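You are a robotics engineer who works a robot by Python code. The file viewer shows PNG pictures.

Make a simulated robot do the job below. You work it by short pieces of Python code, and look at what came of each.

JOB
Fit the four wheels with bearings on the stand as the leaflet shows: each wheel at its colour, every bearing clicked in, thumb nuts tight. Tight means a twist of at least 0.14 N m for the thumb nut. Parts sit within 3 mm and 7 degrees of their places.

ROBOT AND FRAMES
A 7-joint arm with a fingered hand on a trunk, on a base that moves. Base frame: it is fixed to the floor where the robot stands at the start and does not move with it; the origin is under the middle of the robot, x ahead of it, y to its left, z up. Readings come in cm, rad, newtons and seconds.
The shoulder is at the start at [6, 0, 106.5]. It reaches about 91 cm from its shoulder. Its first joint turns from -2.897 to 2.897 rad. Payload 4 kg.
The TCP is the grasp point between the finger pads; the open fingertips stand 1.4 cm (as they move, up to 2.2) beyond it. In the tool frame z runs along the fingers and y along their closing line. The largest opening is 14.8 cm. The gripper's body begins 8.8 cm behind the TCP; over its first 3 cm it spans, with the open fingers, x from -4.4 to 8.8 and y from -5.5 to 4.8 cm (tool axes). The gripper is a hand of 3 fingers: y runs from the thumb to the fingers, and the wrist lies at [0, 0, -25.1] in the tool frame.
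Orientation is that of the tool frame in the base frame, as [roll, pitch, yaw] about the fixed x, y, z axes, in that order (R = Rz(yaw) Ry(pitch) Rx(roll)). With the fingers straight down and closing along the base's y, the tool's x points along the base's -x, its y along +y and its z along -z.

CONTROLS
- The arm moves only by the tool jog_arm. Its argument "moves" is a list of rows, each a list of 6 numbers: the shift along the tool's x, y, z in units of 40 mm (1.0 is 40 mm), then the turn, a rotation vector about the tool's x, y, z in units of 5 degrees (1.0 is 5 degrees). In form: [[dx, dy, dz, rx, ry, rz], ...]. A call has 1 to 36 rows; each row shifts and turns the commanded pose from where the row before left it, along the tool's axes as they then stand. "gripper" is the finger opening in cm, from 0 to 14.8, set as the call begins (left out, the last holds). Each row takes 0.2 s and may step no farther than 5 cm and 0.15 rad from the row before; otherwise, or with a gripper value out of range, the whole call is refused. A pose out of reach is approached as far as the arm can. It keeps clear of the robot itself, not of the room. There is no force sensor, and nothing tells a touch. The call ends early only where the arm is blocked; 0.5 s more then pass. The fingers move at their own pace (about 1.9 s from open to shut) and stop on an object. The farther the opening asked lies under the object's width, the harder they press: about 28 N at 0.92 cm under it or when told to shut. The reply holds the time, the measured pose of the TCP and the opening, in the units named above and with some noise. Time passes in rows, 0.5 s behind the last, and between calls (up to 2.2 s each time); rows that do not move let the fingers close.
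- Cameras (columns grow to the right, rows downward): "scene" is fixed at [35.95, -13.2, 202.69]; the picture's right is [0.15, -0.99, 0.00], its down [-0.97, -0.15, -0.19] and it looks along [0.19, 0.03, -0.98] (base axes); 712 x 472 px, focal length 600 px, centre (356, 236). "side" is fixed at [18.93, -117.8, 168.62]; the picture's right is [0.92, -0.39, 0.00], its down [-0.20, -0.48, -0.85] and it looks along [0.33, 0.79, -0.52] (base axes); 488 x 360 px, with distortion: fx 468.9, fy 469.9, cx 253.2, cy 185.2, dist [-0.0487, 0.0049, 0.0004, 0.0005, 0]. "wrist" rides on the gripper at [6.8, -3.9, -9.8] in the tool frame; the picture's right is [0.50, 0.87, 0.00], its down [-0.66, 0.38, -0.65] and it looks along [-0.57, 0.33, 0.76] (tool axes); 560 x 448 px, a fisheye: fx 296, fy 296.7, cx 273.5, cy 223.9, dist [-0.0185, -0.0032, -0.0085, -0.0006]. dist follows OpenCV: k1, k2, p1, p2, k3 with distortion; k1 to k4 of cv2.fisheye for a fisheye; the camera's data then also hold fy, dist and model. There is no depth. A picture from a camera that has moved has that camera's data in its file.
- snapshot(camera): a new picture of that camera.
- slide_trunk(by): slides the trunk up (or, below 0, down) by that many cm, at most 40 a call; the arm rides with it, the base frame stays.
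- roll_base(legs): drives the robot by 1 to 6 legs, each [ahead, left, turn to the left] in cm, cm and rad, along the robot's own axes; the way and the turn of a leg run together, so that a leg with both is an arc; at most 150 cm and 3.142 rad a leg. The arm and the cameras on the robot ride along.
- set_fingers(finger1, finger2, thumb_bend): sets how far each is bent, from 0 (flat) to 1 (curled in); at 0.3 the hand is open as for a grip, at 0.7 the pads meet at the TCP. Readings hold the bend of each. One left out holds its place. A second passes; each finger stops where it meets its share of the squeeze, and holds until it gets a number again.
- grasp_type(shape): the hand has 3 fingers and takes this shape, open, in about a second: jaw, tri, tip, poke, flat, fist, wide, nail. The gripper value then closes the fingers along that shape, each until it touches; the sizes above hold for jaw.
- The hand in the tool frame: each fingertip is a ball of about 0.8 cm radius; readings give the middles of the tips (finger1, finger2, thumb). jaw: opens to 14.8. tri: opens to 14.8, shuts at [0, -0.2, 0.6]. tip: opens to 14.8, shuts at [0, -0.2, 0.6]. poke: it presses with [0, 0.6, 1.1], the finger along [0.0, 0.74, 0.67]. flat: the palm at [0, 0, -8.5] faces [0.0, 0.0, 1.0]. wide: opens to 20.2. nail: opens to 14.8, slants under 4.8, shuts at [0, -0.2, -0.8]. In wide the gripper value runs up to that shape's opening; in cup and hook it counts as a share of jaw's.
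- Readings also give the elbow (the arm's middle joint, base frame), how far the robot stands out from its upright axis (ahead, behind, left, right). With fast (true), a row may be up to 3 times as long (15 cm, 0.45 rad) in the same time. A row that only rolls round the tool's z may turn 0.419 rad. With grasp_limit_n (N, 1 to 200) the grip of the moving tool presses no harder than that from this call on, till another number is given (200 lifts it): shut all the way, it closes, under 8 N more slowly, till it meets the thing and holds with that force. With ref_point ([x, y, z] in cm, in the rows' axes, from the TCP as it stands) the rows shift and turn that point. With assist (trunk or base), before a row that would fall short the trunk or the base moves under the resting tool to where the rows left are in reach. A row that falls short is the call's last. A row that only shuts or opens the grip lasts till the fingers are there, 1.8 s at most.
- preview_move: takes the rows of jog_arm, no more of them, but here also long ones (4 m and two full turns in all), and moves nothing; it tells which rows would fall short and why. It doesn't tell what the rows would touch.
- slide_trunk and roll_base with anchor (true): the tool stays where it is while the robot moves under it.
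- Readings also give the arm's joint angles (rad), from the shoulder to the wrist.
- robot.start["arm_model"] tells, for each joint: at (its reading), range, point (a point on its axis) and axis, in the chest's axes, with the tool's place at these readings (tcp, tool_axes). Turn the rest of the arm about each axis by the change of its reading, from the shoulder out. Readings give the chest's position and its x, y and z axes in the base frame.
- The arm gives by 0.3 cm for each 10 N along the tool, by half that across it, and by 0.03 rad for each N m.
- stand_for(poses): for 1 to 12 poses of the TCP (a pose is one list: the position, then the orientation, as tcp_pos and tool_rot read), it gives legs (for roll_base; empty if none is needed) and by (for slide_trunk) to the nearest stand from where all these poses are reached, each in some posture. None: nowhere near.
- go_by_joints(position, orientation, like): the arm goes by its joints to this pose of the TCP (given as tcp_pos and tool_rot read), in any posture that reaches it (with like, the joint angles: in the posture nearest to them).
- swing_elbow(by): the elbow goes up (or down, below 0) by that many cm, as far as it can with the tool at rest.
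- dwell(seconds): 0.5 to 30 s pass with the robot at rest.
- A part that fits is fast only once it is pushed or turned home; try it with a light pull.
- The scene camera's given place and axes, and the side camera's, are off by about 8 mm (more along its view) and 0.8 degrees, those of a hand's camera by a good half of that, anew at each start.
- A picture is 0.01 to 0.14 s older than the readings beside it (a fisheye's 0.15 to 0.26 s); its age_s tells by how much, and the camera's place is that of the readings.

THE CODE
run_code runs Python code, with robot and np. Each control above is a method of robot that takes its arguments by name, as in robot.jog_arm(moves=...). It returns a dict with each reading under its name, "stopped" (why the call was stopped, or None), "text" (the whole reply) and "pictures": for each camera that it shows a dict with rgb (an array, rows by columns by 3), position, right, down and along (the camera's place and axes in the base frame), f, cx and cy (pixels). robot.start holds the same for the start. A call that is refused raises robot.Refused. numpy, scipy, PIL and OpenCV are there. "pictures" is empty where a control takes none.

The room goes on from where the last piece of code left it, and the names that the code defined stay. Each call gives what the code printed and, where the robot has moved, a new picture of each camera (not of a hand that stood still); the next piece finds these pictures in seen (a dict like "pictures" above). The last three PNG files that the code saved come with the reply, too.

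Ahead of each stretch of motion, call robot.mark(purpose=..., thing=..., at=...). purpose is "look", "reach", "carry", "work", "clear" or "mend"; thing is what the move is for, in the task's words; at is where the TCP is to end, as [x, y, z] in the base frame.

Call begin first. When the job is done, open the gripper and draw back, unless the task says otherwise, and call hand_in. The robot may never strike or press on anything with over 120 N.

Request:
begin()

```text
The code runs in /workdir/runs/start0.
clock: 0.0
tcp_pos: [36.41, -15.47, 113.16]
tool_rot: [3.141, 0.001, -3.141]
finger_gap: 14.79
shape: jaw
bend: [0.3, 0.3, 0.3]
fingertips: [[7.11, 4.1, 0.63], [-7.11, 4.12, 0.58], [-0.05, -8.14, 0.58]]
joint angles: [-0.531, -0.101, -0.93, 1.805, -0.082, 1.398, -1.951]
elbow: [6.26, -3.12, 140.25]
trunk travel left (down, up): [-50.0, 9.0]
robot x, y, heading: [0.33, -0.09, 0.001]
stands out: [44.7, 28.5, 32.5, 26.1]
chest position: [-0.0, 0.04, 106.47]
chest axes: [[1.0, 0.0, 0.0], [0.0, 1.0, 0.0], [0.0, 0.0, 1.0]]
at 0 s; pictures: scene, wrist, side
```

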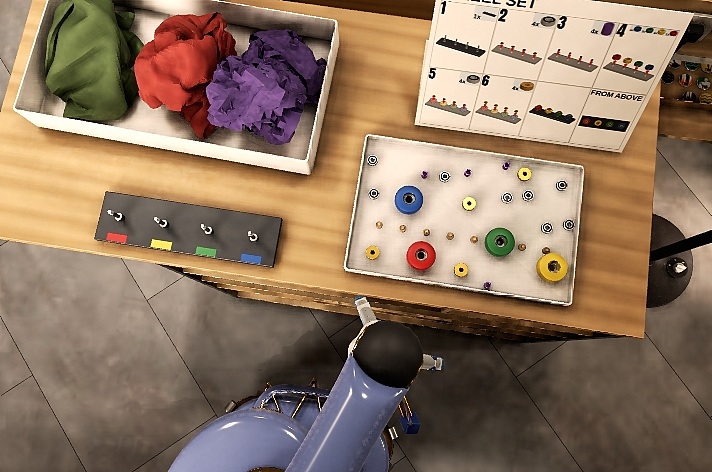

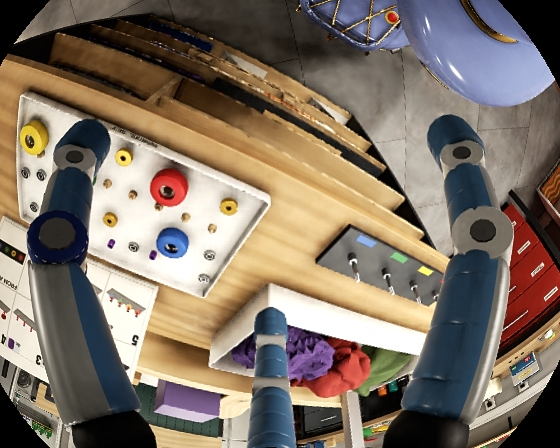

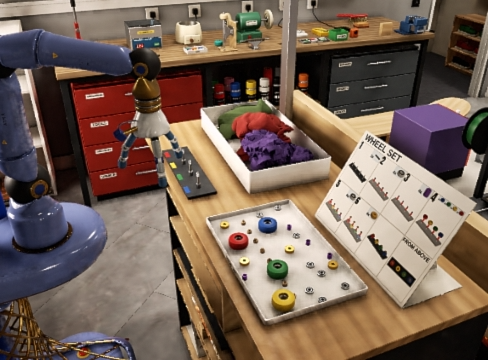

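```python
import cv2, json
from PIL import Image
S=robot.start
print(S.keys())
print(S['text'] if 'text' in S else '')
print(S['arm_model'])
for k,p in S['pictures'].items():
    print(k,{a:b for a,b in p.items() if a!='rgb'})
def crop(img,box,s,name):
    x0,y0,x1,y1=box
    im=Image.fromarray(img[y0:y1,x0:x1]).resize((int((x1-x0)*s),int((y1-y0)*s)),Image.LANCZOS)
    im.save(name)
sc=S['pictures']['scene']['rgb']
crop(sc,(405,0,705,160),5,'a.png')
crop(sc,(335,125,595,315),6,'b.png')
crop(sc,(85,180,295,275),7,'c.png')
```

```text
dict_keys(['stopped', 'text', 'clock', 'tcp_pos', 'tool_rot', 'finger_gap', 'shape', 'bend', 'fingertips', 'joint angles', 'elbow', 'trunk travel left (down, up)', 'robot x, y, heading', 'stands out', 'chest position', 'chest axes', 'pictures', 'arm_model'])
clock: 0.0
tcp_pos: [36.41, -15.47, 113.16]
tool_rot: [3.141, 0.001, -3.141]
finger_gap: 14.79
shape: jaw
bend: [0.3, 0.3, 0.3]
fingertips: [[7.11, 4.1, 0.63], [-7.11, 4.12, 0.58], [-0.05, -8.14, 0.58]]
joint angles: [-0.531, -0.101, -0.93, 1.805, -0.082, 1.398, -1.951]
elbow: [6.26, -3.12, 140.25]
trunk travel left (down, up): [-50.0, 9.0]
robot x, y, heading: [0.33, -0.09, 0.001]
stands out: [44.7, 28.5, 32.5, 26.1]
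chest position: [-0.0, 0.04, 106.47]
chest axes: [[1.0, 0.0, 0.0], [0.0, 1.0, 0.0], [0.0, 0.0, 1.0]]
{'at': [-0.53145, -0.10193, -0.92939, 1.80519, -0.08273, 1.39853, -1.95198], 'range': [[-2.86234, 2.86234], [-1.46608, 2.05949], [-2.56563, 2.56563], [0.03491, 2.56563], [-2.86234, 2.86234], [-2.00713, 2.00713], [-3.00197, 3.00197]], 'point': [[6.0, 0.0, -16.17], [6.0, 0.0, 0.02], [5.11, -0.52, 10.07], [6.4, -3.16, 33.73], [16.34, -7.47, 35.53], [36.44, -15.53, 31.75], [36.44, -15.52, 24.75]], 'axis': [[0.0, 0.0, -1.0], [-0.5068, 0.8621, 0.0], [-0.0877, -0.0516, 0.9948], [0.384, 0.9197, 0.0815], [0.9144, -0.3665, -0.1719], [0.3721, 0.9282, 0.0002], [-0.0003, 0.0003, -1.0]], 'slides': [False, False, False, False, False, False, False], 'tcp': [36.44, -15.52, 6.68], 'tool_axes': [[-1.0, 0.0001, 0.0003], [0.0001, 1.0, 0.0003], [-0.0003, 0.0003, -1.0]]}
scene {'position': array([ 35.95, -13.2 , 202.69]), 'right': array([ 0.1496, -0.9888,  0.    ]), 'down': array([-0.9704, -0.1468, -0.1916]), 'along': array([ 0.1894,  0.0287, -0.9815]), 'f': 600.4, 'cx': 356.0, 'cy': 236.0, 'age_s': 0.043}
wrist {'position': array([ 29.69, -19.44, 123.01]), 'right': array([-5.003e-01,  8.659e-01,  6.000e-04]), 'down': array([0.6549, 0.378 , 0.6543]), 'along': array([ 0.5663,  0.3278, -0.7562]), 'f': 296.0, 'cx': 273.5, 'cy': 223.9, 'fy': 296.7, 'dist': array([-0.0185, -0.0032, -0.0085, -0.0006]), 'model': 'fisheye', 'age_s': 0.243}
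side {'position': array([  18.93, -117.8 ,  168.62]), 'right': array([ 0.9211, -0.3893,  0.    ]), 'down': array([-0.2028, -0.4799, -0.8536]), 'along': array([ 0.3323,  0.7862, -0.521 ]), 'f': 468.9, 'cx': 253.2, 'cy': 185.2, 'fy': 469.9, 'dist': array([-0.0487,  0.0049,  0.0004,  0.0005,  0.    ]), 'model': 'radial', 'age_s': 0.053}
at 0 s; pictures: a.png, b.png, c.png
```

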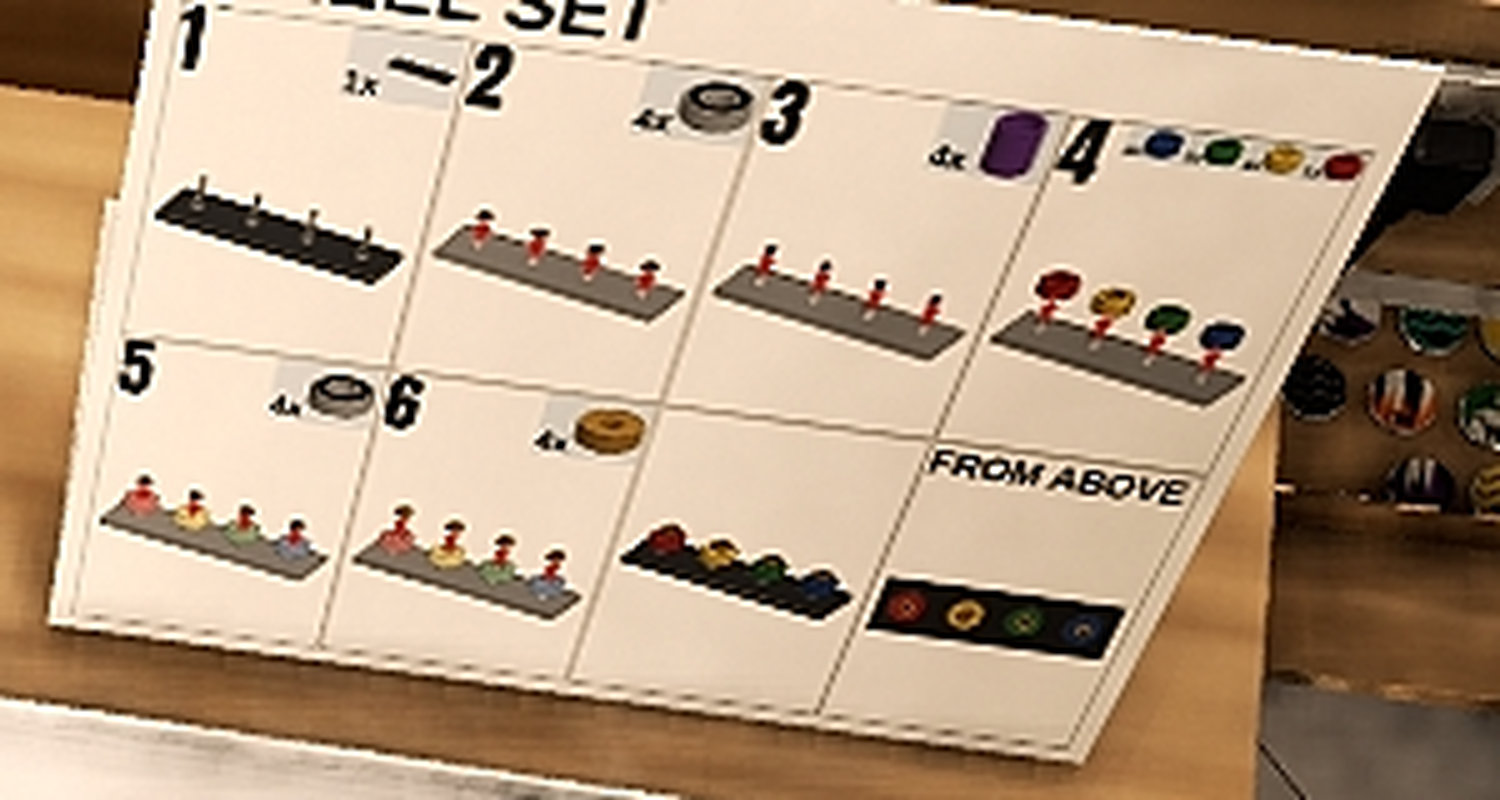

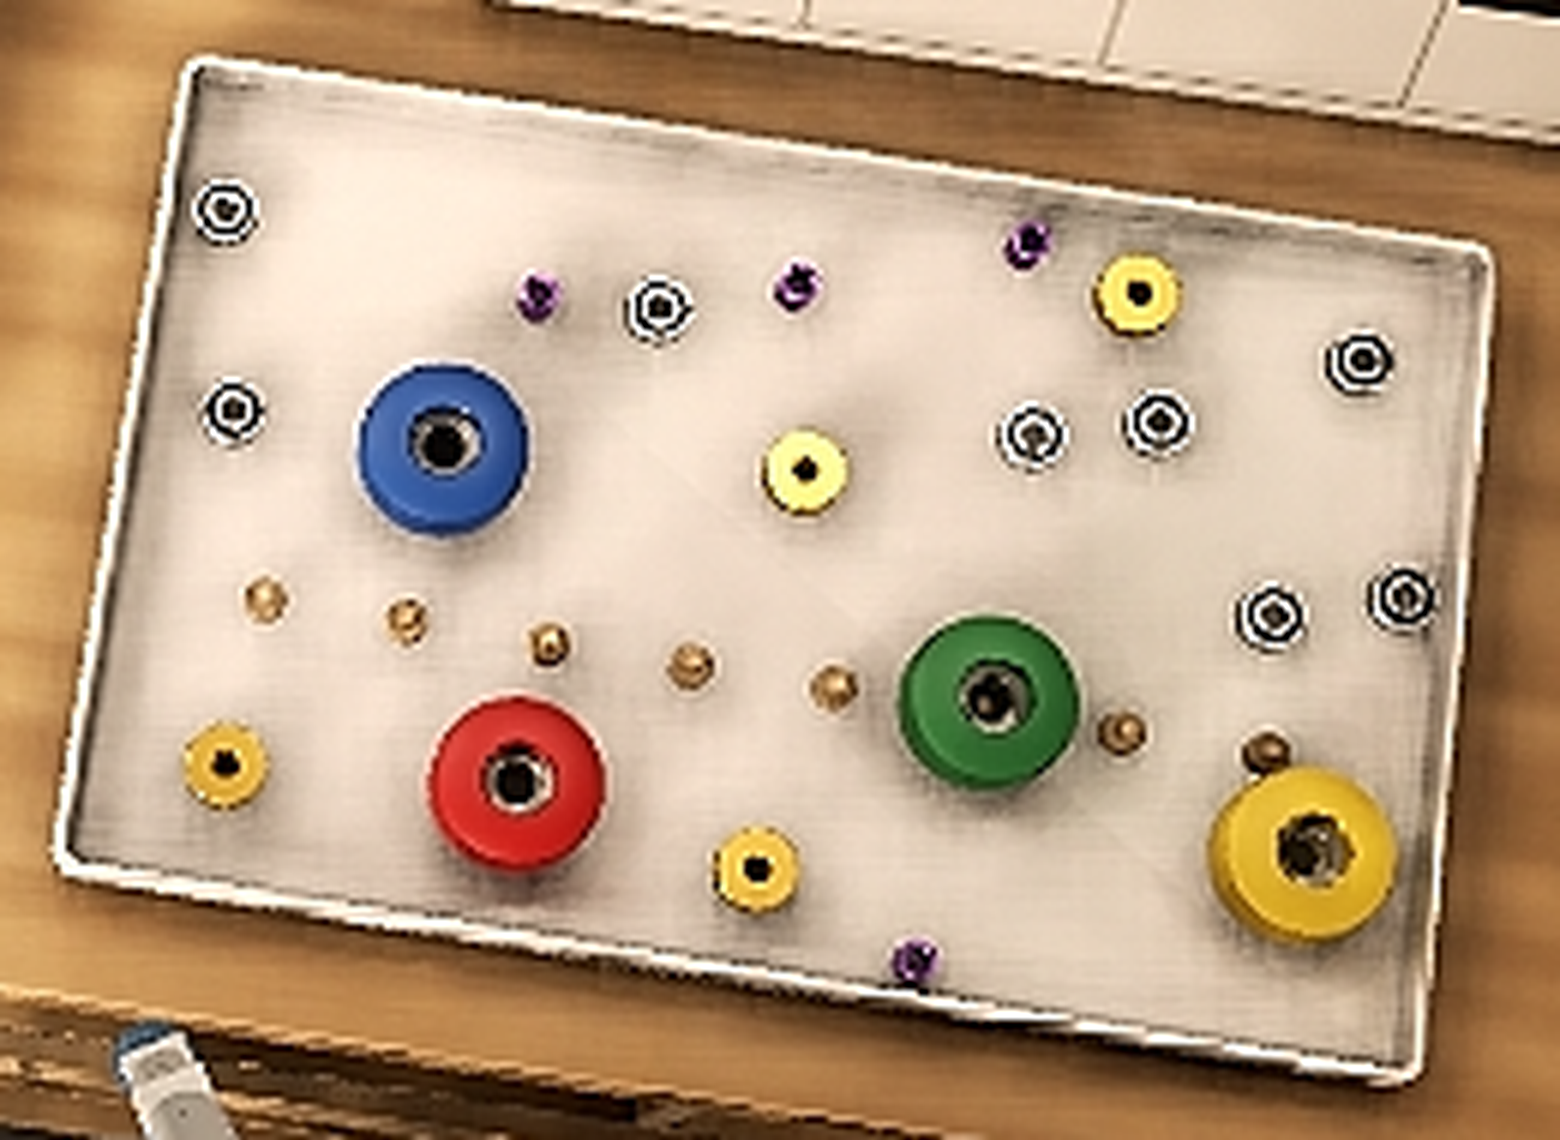

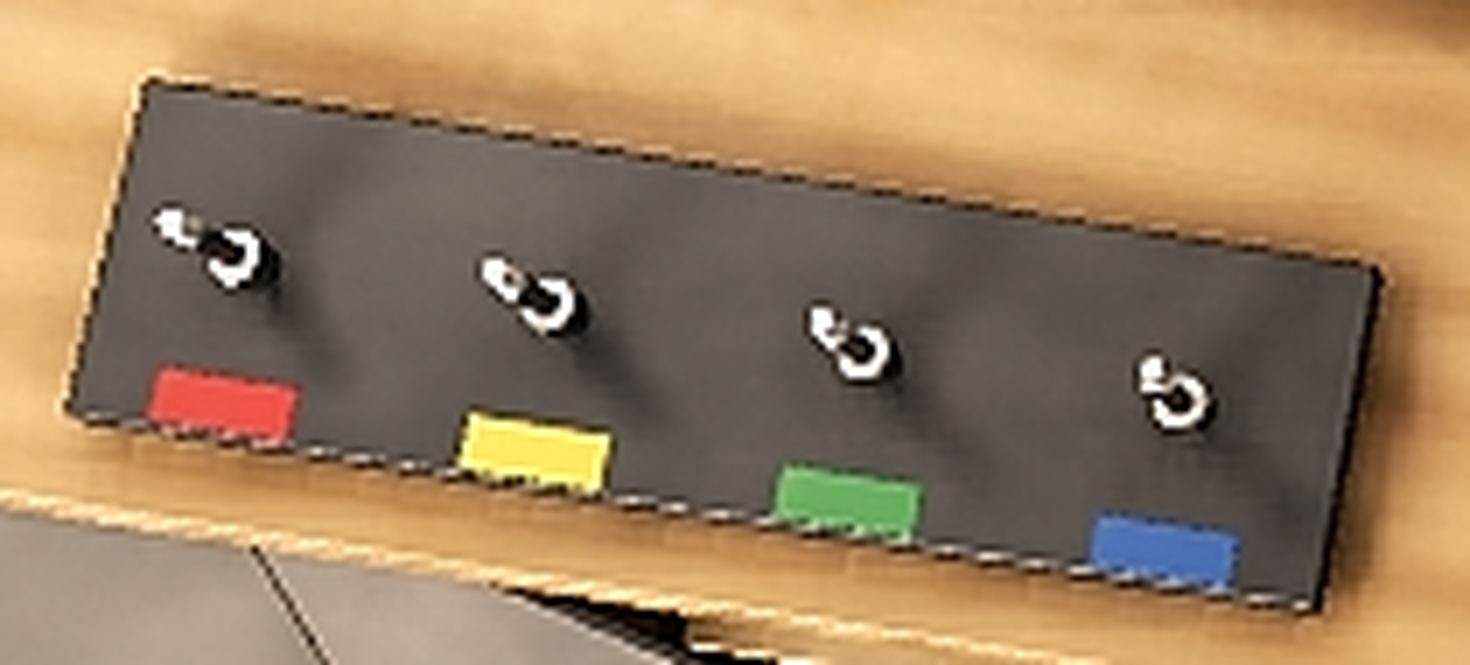

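```python
def snap(cam,n=1):
    ims=[];p=None
    for i in range(n):
        r=robot.snapshot(camera=cam)
        p=r['pictures'][cam]; ims.append(p['rgb'].astype(np.float32))
    q=dict(p); q['rgb']=np.clip(np.mean(ims,0)+.5,0,255).astype(np.uint8); q['rgbf']=np.mean(ims,0); q['r']={k:v for k,v in r.items() if k!='pictures'}
    return q
import time
t=time.time()
sd0=snap('side',6); sc0=snap('scene',6); w0=snap('wrist',6)
print(time.time()-t, w0['r']['text'])
crop(sd0['rgb'],(195,190,375,330),8,'a.png')
crop(sd0['rgb'],(150,135,230,205),14,'b.png')
crop(w0['rgb'],(10,80,280,305),6,'c.png')
```

```text
8.932435512542725 taken
at 0 s; pictures: a.png, b.png, c.png
```

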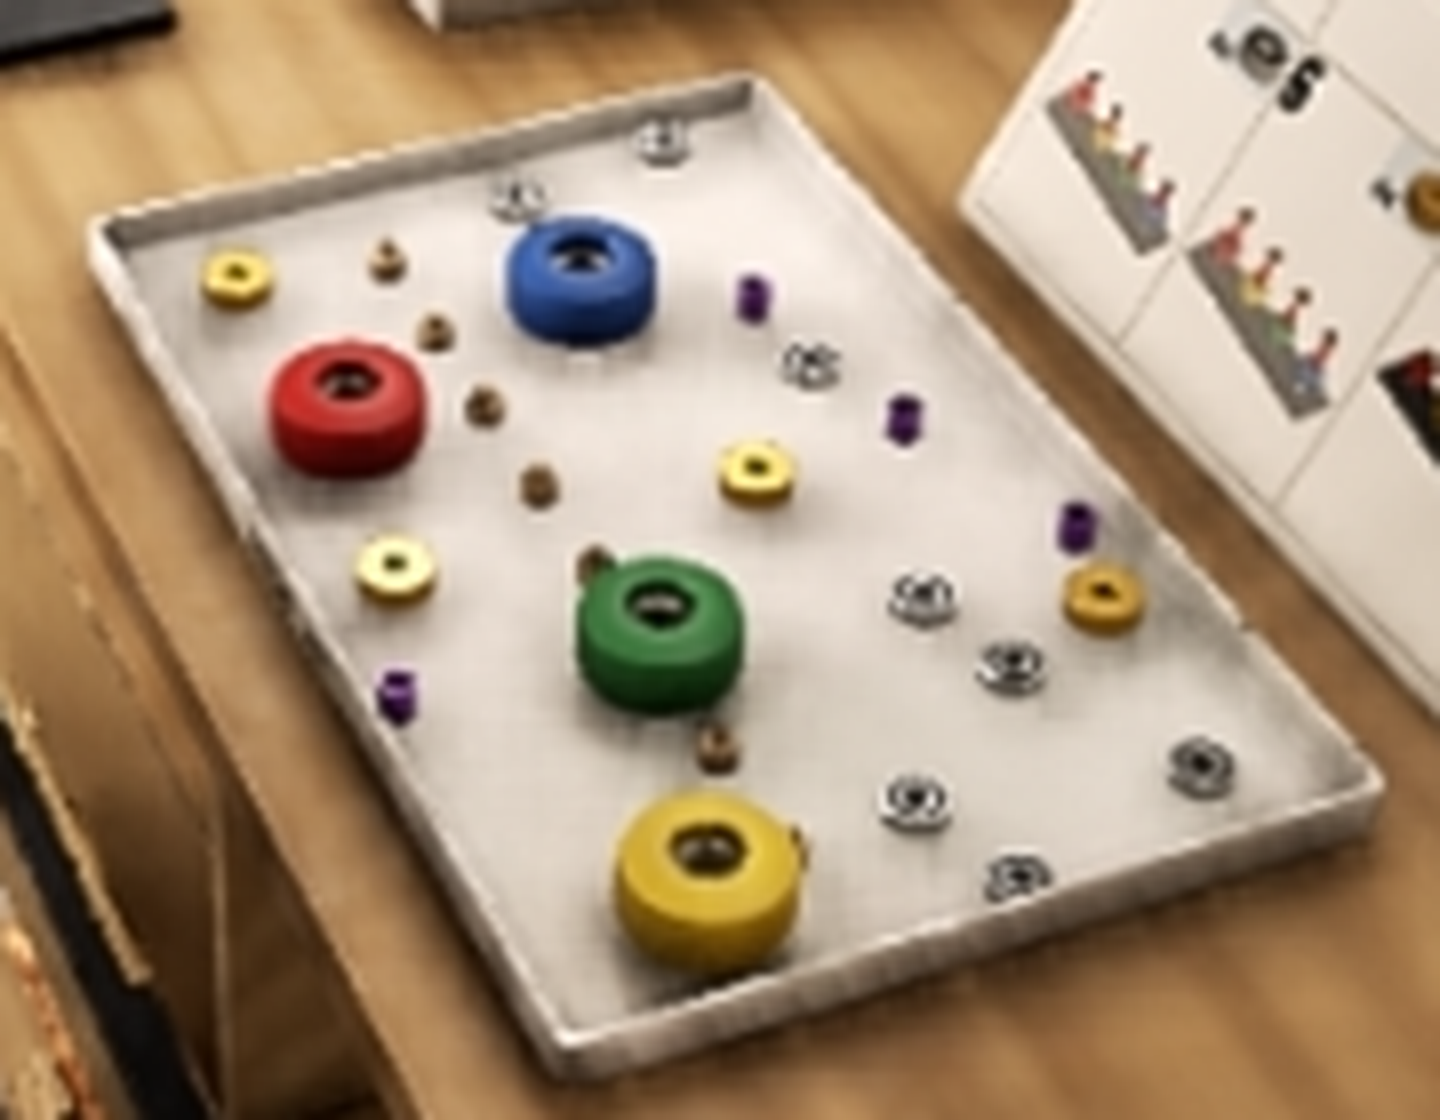

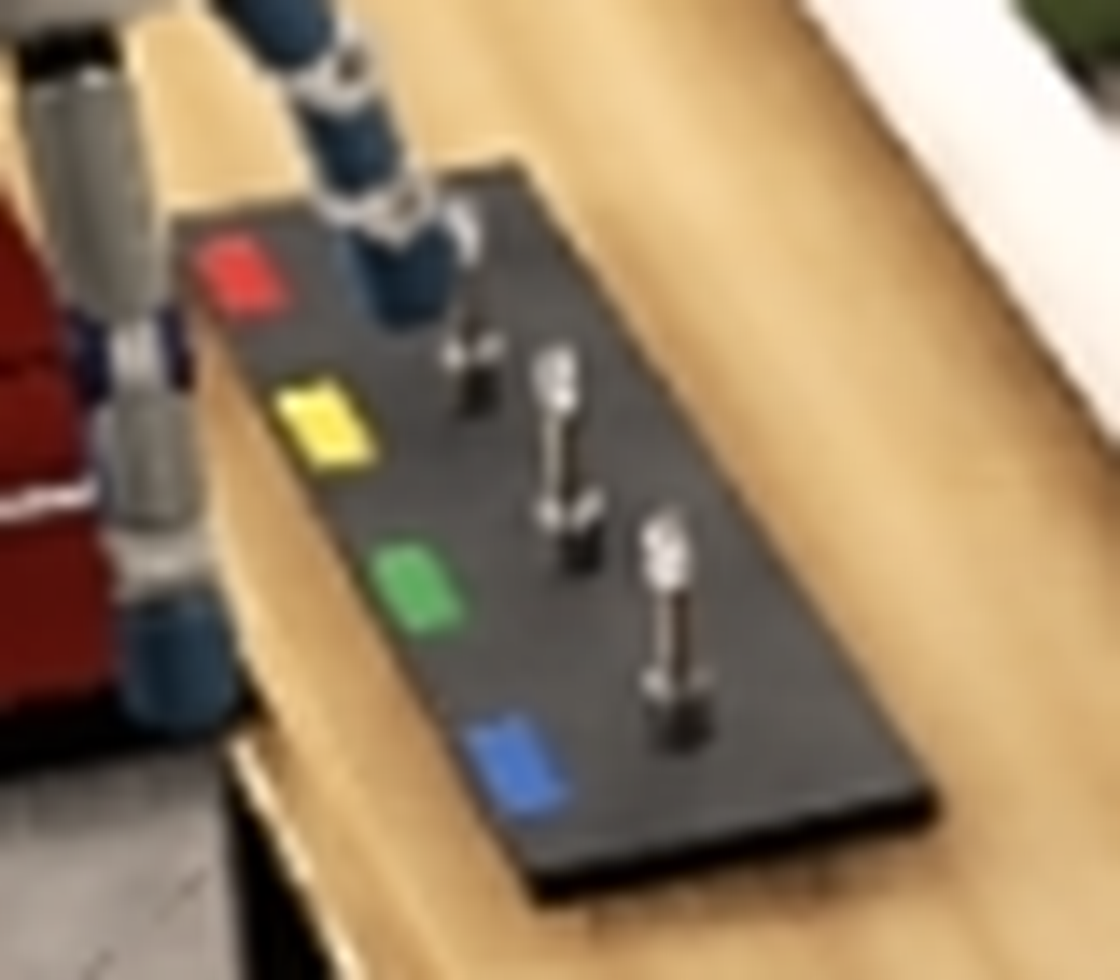

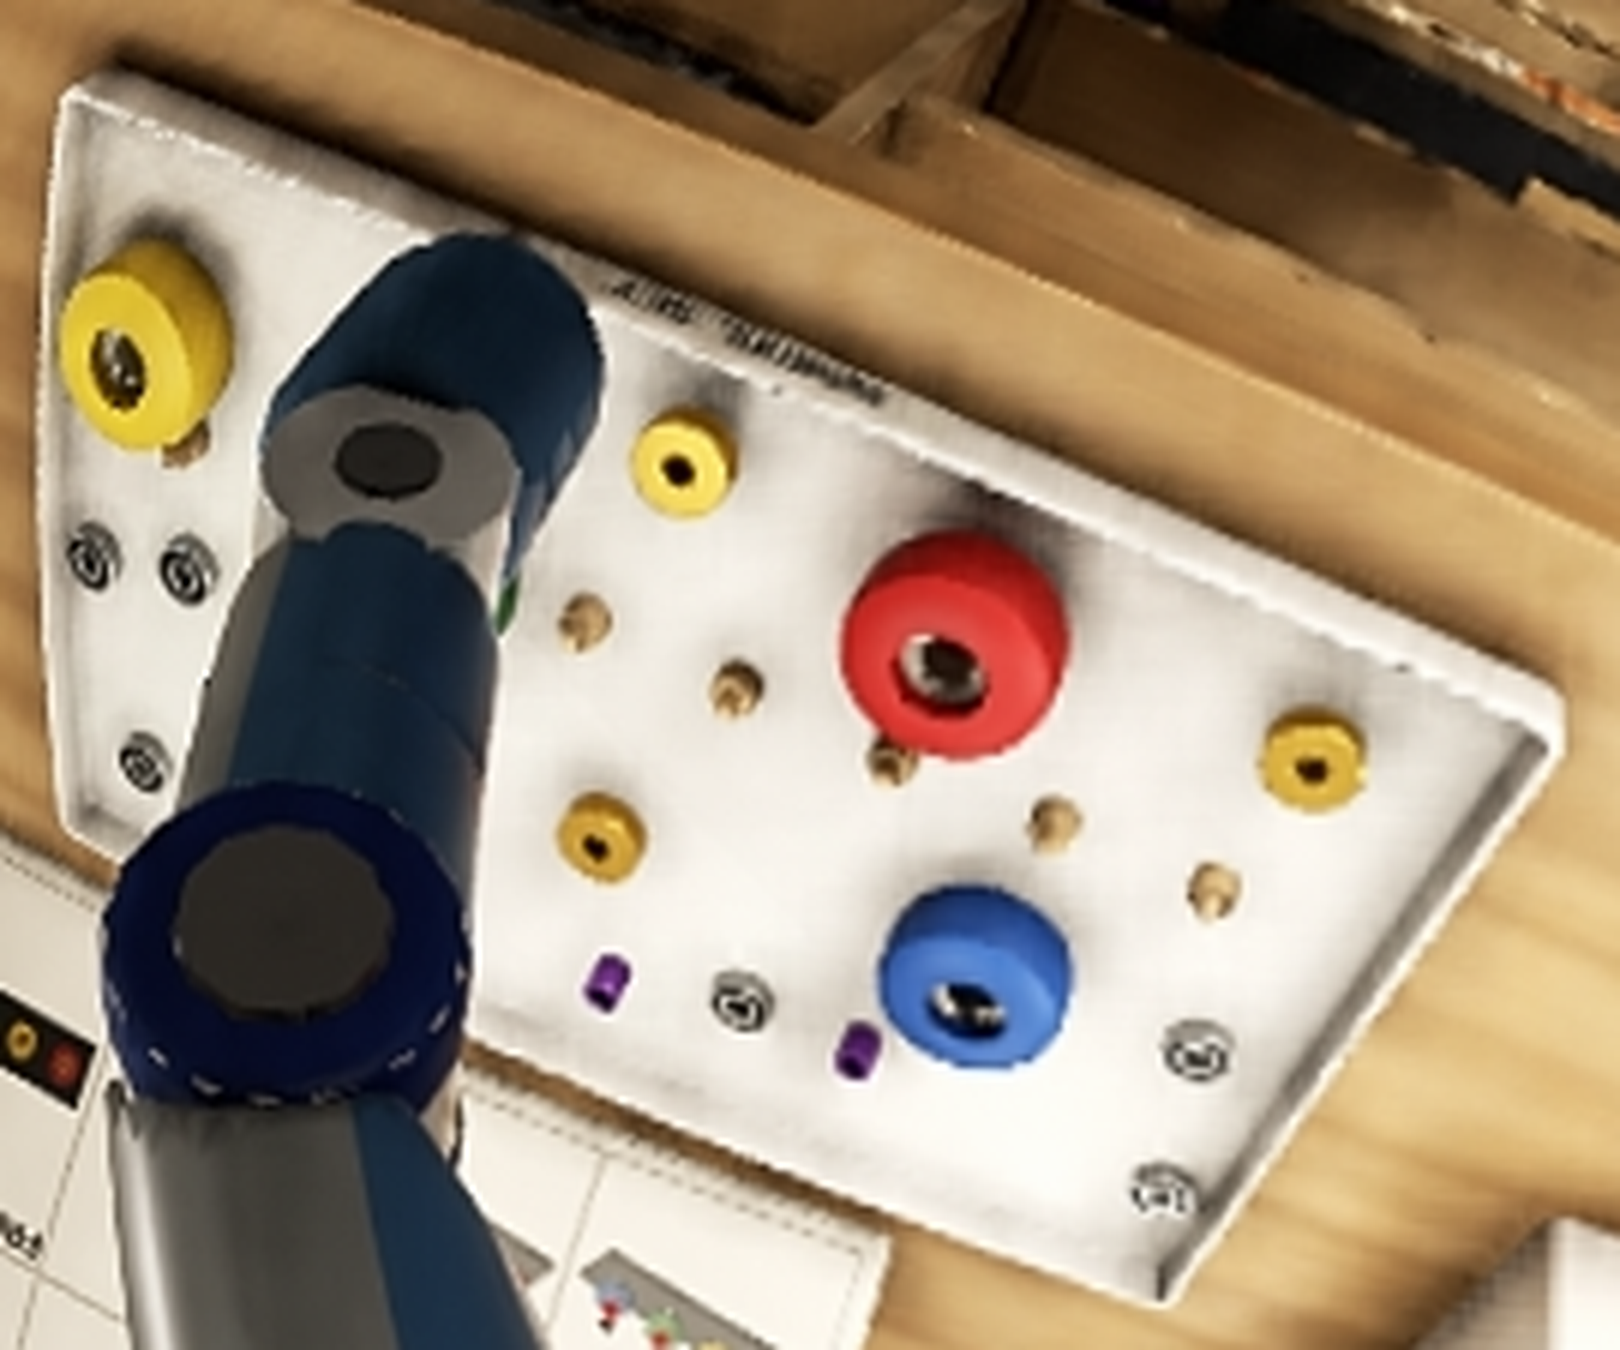

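```python
from scipy.spatial.transform import Rotation as Rot
from scipy.optimize import least_squares
def camR(p): 
    R=np.array([p['right'],p['down'],p['along']],float).T
    u,s,vt=np.linalg.svd(R); return u@vt
def proj_c(p,Xc):
    Xc=np.atleast_2d(Xc)
    fx=p['f'];fy=p.get('fy',fx);m=p.get('model')
    if m=='fisheye':
        r=np.hypot(Xc[:,0],Xc[:,1]);th=np.arctan2(r,Xc[:,2]);k=p['dist']
        td=th*(1+k[0]*th**2+k[1]*th**4+k[2]*th**6+k[3]*th**8)
        s=td/np.maximum(r,1e-12);x=Xc[:,0]*s;y=Xc[:,1]*s
    else:
        x=Xc[:,0]/Xc[:,2];y=Xc[:,1]/Xc[:,2]
        if m=='radial':
            k1,k2,p1,p2,k3=p['dist'];r2=x*x+y*y;d=1+k1*r2+k2*r2**2+k3*r2**3
            x,y=x*d+2*p1*x*y+p2*(r2+2*x*x),y*d+p1*(r2+2*y*y)+2*p2*x*y
    return np.c_[fx*x+p['cx'],fy*y+p['cy']]
def proj(p,X):
    X=np.atleast_2d(np.array(X,float))
    return proj_c(p,(X-p['position'])@camR(p))
def ray_c(p,uv):
    uv=np.atleast_2d(np.array(uv,float))
    fx=p['f'];fy=p.get('fy',fx);m=p.get('model')
    x=(uv[:,0]-p['cx'])/fx;y=(uv[:,1]-p['cy'])/fy
    if m=='fisheye':
        td=np.hypot(x,y);th=td.copy();k=p['dist']
        for i in range(20): th=td/(1+k[0]*th**2+k[1]*th**4+k[2]*th**6+k[3]*th**8)
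        s=np.sin(th)/np.maximum(td,1e-12);d=np.c_[x*s,y*s,np.cos(th)]
    else:
        if m=='radial':
            k1,k2,p1,p2,k3=p['dist'];x0,y0=x.copy(),y.copy()
            for i in range(20):
                r2=x*x+y*y;dd=1+k1*r2+k2*r2**2+k3*r2**3
                x,y=(x0-2*p1*x*y-p2*(r2+2*x*x))/dd,(y0-p1*(r2+2*y*y)-2*p2*x*y)/dd
        d=np.c_[x,y,np.ones_like(x)]
    return d/np.linalg.norm(d,axis=1)[:,None]
def ray(p,uv): return ray_c(p,uv)@camR(p).T
def onz(p,uv,z):
    d=ray(p,uv);o=np.array(p['position']);t=(z-o[2])/d[:,2];return o+d*t[:,None]
def tri(obs):
    A=np.zeros((3,3));b=np.zeros(3)
    for p,uv in obs:
        d=ray(p,uv)[0];M=np.eye(3)-np.outer(d,d);A+=M;b+=M@p['position']
    X=np.linalg.solve(A,b)
    return X,[np.round(proj(p,X)[0]-uv,1) for p,uv in obs]
np.set_printoptions(precision=2,suppress=True,linewidth=170)
fs=lambda x,y:(335+x/6-.5,125+y/6-.5)
fd=lambda x,y:(195+x/8-.5,190+y/8-.5)
fw=lambda x,y:(10+x/6-.5,80+y/6-.5)
F0={ # scene, side, wrist
'b1':(fs(226,210),fd(663,138),fw(1163,1192)),
'b2':(fs(233,410),fd(518,196),fw(1197,1054)),
'b3':(fs(659,308),fd(811,362),fw(742,1003)),
'b4':(fs(1033,435),fd(923,595),None),
'b5':(fs(1159,423),fd(1012,662),None),
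'b6':(fs(1360,360),fd(1201,763),fw(143,763)),
'b7':(fs(1272,616),fd(914,797),fw(186,572)),
'b8':(fs(1403,598),fd(1019,877),fw(92,560)),
'n1':(fs(226,764),fd(237,271),fw(1312,769)),
'n2':(fs(757,869),fd(395,563),fw(679,470)),
'n3':(fs(805,469),fd(757,466),fw(596,847)),
'n4':(fs(1139,292),fd(1104,592),None),
's1':(fs(539,297),fd(754,298),fw(858,1050)),
's2':(fs(798,286),fd(904,419),fw(608,982)),
's3':(fs(1028,245),fd(1077,527),None),
's4':(fs(915,960),fd(397,696),None),
'wr':(fs(518,776),fd(349,380),fw(942,675)),
'wb':(fs(445,440),fd(581,253),fw(966,1005)),
'wg':(fs(995,696),fd(660,603),None),
'wy':(fs(1316,850),fd(708,850),fw(116,368)),
'c1':(fs(195,62),fd(757,78),fw(1165,1298)),
'c2':(fs(1490,250),fd(1378,782),fw(68,830)),
'c3':(fs(1418,1078),fd(563,1047),fw(70,97)),
'c4':(fs(58,865),fd(95,226),fw(1557,740)),
}
for k,v in F0.items():
    obs=[(p,np.array(u)) for p,u in zip((sc0,sd0,w0),v) if u is not None]
    print(k,*tri(obs), tri(obs[:2])[0], tri([obs[0],obs[-1]])[0])
fs2=lambda x,y:(85+x/7-.5,180+y/7-.5)
fd2=lambda x,y:(150+x/14-.5,135+y/14-.5)
for k,a,b in [('bluetag',fs2(1163,552),fd2(518,768)),('greentag',fs2(848,503),fd2(417,588)),('yeltag',fs2(535,453),fd2(325,425)),('redtag',fs2(223,405),fd2(240,275)),('bcol',fs2(1177,400),fd2(677,682)),('btip',fs2(1152,370),fd2(663,525)),('gcol',fs2(860,352),fd2(570,510)),('gtip',fs2(823,320),fd2(556,358))]:
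    print(k,*tri([(sc0,np.array(a)),(sd0,np.array(b))]))
crop(w0['rgb'],(305,215,450,315),10,'c.png')
```

```text
b1 [ 73.25 -10.11  88.36] [array([-3.5,  2.3]), array([ 2.1, -2.7]), array([-2.8, -4.3])] [ 73.15 -10.53  87.97] [ 73.34 -10.08  89.21]
b2 [ 66.62 -11.39  88.27] [array([-3.1,  2. ]), array([ 2.2, -2.7]), array([-2.6, -5. ])] [ 66.49 -11.77  87.82] [ 66.63 -11.37  89.34]
b3 [ 72.27 -24.61  88.12] [array([-4. ,  1.5]), array([ 2.6, -3. ]), array([-2.8, -5.5])] [ 71.99 -25.17  87.86] [ 72.41 -24.49  89.  ]
b4 [ 69.51 -37.81  88.01] [array([-1.6,  3.5]), array([ 2.7, -1. ])] [ 69.51 -37.81  88.01] [ 69.51 -37.81  88.01]
b5 [ 70.5  -41.82  88.11] [array([-1.6,  3.5]), array([ 2.8, -1. ])] [ 70.5  -41.82  88.11] [ 70.5  -41.82  88.11]
b6 [ 74.08 -47.57  88.17] [array([-4.3,  0.8]), array([ 3.5, -3.2]), array([-1.9, -5.5])] [ 73.58 -48.12  88.14] [ 74.54 -47.53  88.61]
b7 [ 65.14 -45.5   88.15] [array([-4.2,  0.4]), array([ 3.6, -2.8]), array([-2. , -6.1])] [ 64.62 -46.06  88.22] [ 65.62 -45.47  88.51]
b8 [ 66.44 -49.65  88.13] [array([-4.3,  0.1]), array([ 3.7, -3. ]), array([-1.8, -6.2])] [ 65.87 -50.21  88.2 ] [ 66.89 -49.6   88.55]
n1 [ 54.91 -12.85  89.  ] [array([-3.2,  1.5]), array([ 2.5, -2.6]), array([-2.8, -6.4])] [ 54.68 -13.28  88.63] [ 54.83 -12.87  90.5 ]
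n2 [ 54.32 -29.93  88.75] [array([-3.8,  0.4]), array([ 3.2, -2.5]), array([-2.4, -7.4])] [ 53.88 -30.49  88.71] [ 54.51 -29.74  89.72]
n3 [ 67.46 -29.92  88.85] [array([-3.8,  1. ]), array([ 2.8, -3. ]), array([-2.5, -6.2])] [ 67.1  -30.47  88.63] [ 67.62 -29.76  89.73]
n4 [ 74.62 -40.58  88.66] [array([-1.8,  3.7]), array([ 2.9, -1.1])] [ 74.62 -40.58  88.66] [ 74.62 -40.58  88.66]
s1 [ 71.94 -20.68  88.36] [array([-3.7,  1.7]), array([ 2.5, -3. ]), array([-2.8, -5.3])] [ 71.72 -21.19  88.02] [ 72.05 -20.58  89.28]
s2 [ 73.65 -28.99  88.33] [array([-4.2,  1.4]), array([ 2.8, -3.1]), array([-2.8, -5.6])] [ 73.32 -29.57  88.12] [ 73.87 -28.86  89.12]
s3 [ 75.85 -36.92  88.15] [array([-1.8,  3.8]), array([ 2.8, -1.1])] [ 75.85 -36.92  88.15] [ 75.85 -36.92  88.15]
s4 [ 51.79 -35.88  88.24] [array([-1.2,  3.3]), array([ 2.6, -0.7])] [ 51.79 -35.88  88.24] [ 51.79 -35.88  88.24]
wr [ 55.77 -21.94  90.18] [array([-3.6,  1.1]), array([ 2.7, -2.5]), array([-2.9, -6.7])] [ 55.46 -22.46  90.  ] [ 55.86 -21.83  91.27]
wb [ 66.13 -18.22  90.24] [array([-3.6,  1.9]), array([ 2.4, -2.7]), array([-2.9, -5.3])] [ 65.93 -18.69  89.95] [ 66.28 -18.14  91.07]
wg [ 60.26 -37.07  90.16] [array([-1.3,  3.2]), array([ 2.5, -0.8])] [ 60.26 -37.07  90.16] [ 60.26 -37.07  90.16]
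wy [ 57.4  -47.    90.18] [array([-4.1, -0. ]), array([ 3.9, -2.6]), array([-1.7, -6.9])] [ 56.83 -47.53  90.32] [ 57.93 -47.03  90.42]
c1 [78.06 -8.32 88.86] [array([-3.6,  2.1]), array([ 1.8, -2.7]), array([-3.1, -4.1])] [78.   -8.78 88.44] [78.03 -8.3  89.79]
c2 [ 78.15 -51.07  89.06] [array([-5. ,  0.8]), array([ 3.8, -3.8]), array([-2.2, -5.9])] [ 77.58 -51.69  89.04] [ 78.63 -51.    89.6 ]
c3 [ 51.05 -51.16  88.75] [array([-4.5, -0.8]), array([ 4.6, -2.4]), array([-1.3, -7.8])] [ 50.35 -51.72  89.09] [ 51.7  -51.36  88.69]
c4 [51.   -8.16 89.09] [array([-2.5,  1. ]), array([ 2.3, -2.8]), array([-2.1, -7.3])] [50.76 -8.47 88.51] [50.77 -8.36 91.22]
bluetag [49.99  9.7  88.13] [array([-1.2,  3.4]), array([ 2.1, -0.4])]
greentag [50.   18.54 88.2 ] [array([-1.3,  3.5]), array([ 2.1, -0.4])]
yeltag [50.04 27.38 88.21] [array([-1.4,  3.7]), array([ 2.1, -0.4])]
redtag [50.05 36.22 88.23] [array([-1.4,  3.7]), array([ 2.1, -0.3])]
bcol [53.99  9.84 89.47] [array([-1.3,  3.5]), array([ 2.2, -0.5])]
btip [53.95  9.78 93.74] [array([-1.4,  3.8]), array([ 2.3, -0.5])]
gcol [54.01 18.71 89.42] [array([-1.3,  3.6]), array([ 2.1, -0.4])]
gtip [53.98 18.66 93.66] [array([-1.4,  3.8]), array([ 2.2, -0.5])]
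at 0 s; pictures: c.png
```

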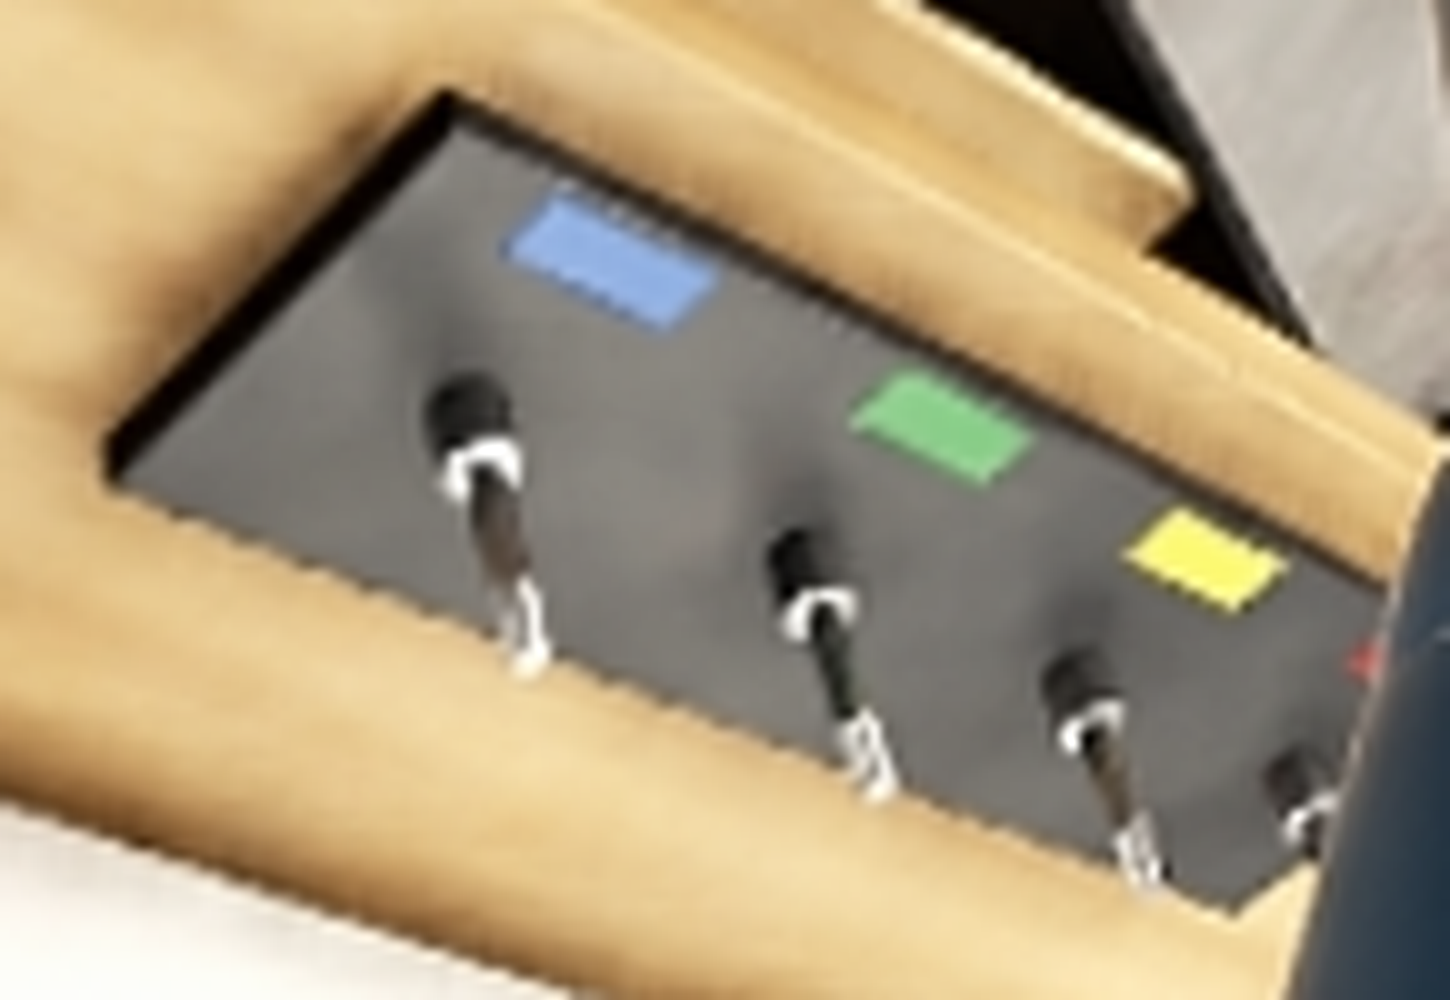

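```python
print('edge',onz(sc0,[(0,240),(180,265),(400,299),(643,337),(660,100)],87.2))
print('box',onz(sc0,[(15,108),(312,160),(338,20)],95), onz(sc0,[(20,125),(308,175)],87.2))
print('leaflet bottom',onz(sc0,[(415,125),(621,152)],87.2))
print(tri([(sc0,np.array([312,161.])),(sd0,np.array([247,172.]))]))
print(tri([(sc0,np.array([693,13.])),(sd0,np.array([472,204.]))]))
for i in range(4):
    r=robot.snapshot(camera='wrist'); p=r['pictures']['wrist']; print(r.keys(),p['position'],np.round(p['along'],4).tolist())
crop(sd0['rgb'],(0,120,280,360),5,'a.png')
crop(sc0['rgb'],(130,240,470,472),4,'b.png')
P=[[54,36.4,90,3.1416,0,3.1416],[54,10,90,3.1416,0,3.1416],[74,-47.6,89,3.1416,0,3.1416],[76,-37,89,3.1416,0,3.1416],[66.4,-49.7,89,3.1416,0,3.1416],[54.9,-12.8,89,3.1416,0,3.1416],[54,36.4,100,3.1416,0,3.1416],[74,-47.6,98,3.1416,0,3.1416]]
print(robot.stand_for(poses=P))
```

```text
edge [[ 47.03  58.95  87.2 ]
 [ 47.46  23.1   87.2 ]
 [ 47.31 -20.02  87.2 ]
 [ 47.08 -66.59  87.2 ]
 [ 95.66 -67.21  87.2 ]]
box [[71.6  57.96 95.  ]
 [69.85  0.27 95.  ]
 [98.97 -0.08 95.  ]] [[70.76 61.16 87.2 ]
 [69.09  1.52 87.2 ]]
leaflet bottom [[ 82.77 -18.25  87.2 ]
 [ 83.28 -60.04  87.2 ]]
(array([68.08,  0.37, 95.82]), [array([-2.4,  6.5]), array([ 3.9, -1.3])])
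(array([ 96.93, -58.87, 112.98]), [array([-5.4,  7.5]), array([ 5.3, -3.2])])
dict_keys(['stopped', 'text', 'taken', 'pictures']) [ 29.69 -19.44 123.01] [0.5663, 0.3278, -0.7562]
dict_keys(['stopped', 'text', 'taken', 'pictures']) [ 29.69 -19.44 123.01] [0.5663, 0.3278, -0.7562]
dict_keys(['stopped', 'text', 'taken', 'pictures']) [ 29.69 -19.44 123.01] [0.5663, 0.3278, -0.7562]
dict_keys(['stopped', 'text', 'taken', 'pictures']) [ 29.69 -19.44 123.01] [0.5663, 0.3278, -0.7562]
{'stopped': None, 'text': 'legs: [[22.5, -7.5, 0.0]]\nby: 0.0', 'legs': [[22.5, -7.5, 0.0]], 'by': 0.0, 'pictures': {}}
at 0 s; pictures: scene, wrist, side, a.png, b.png
```

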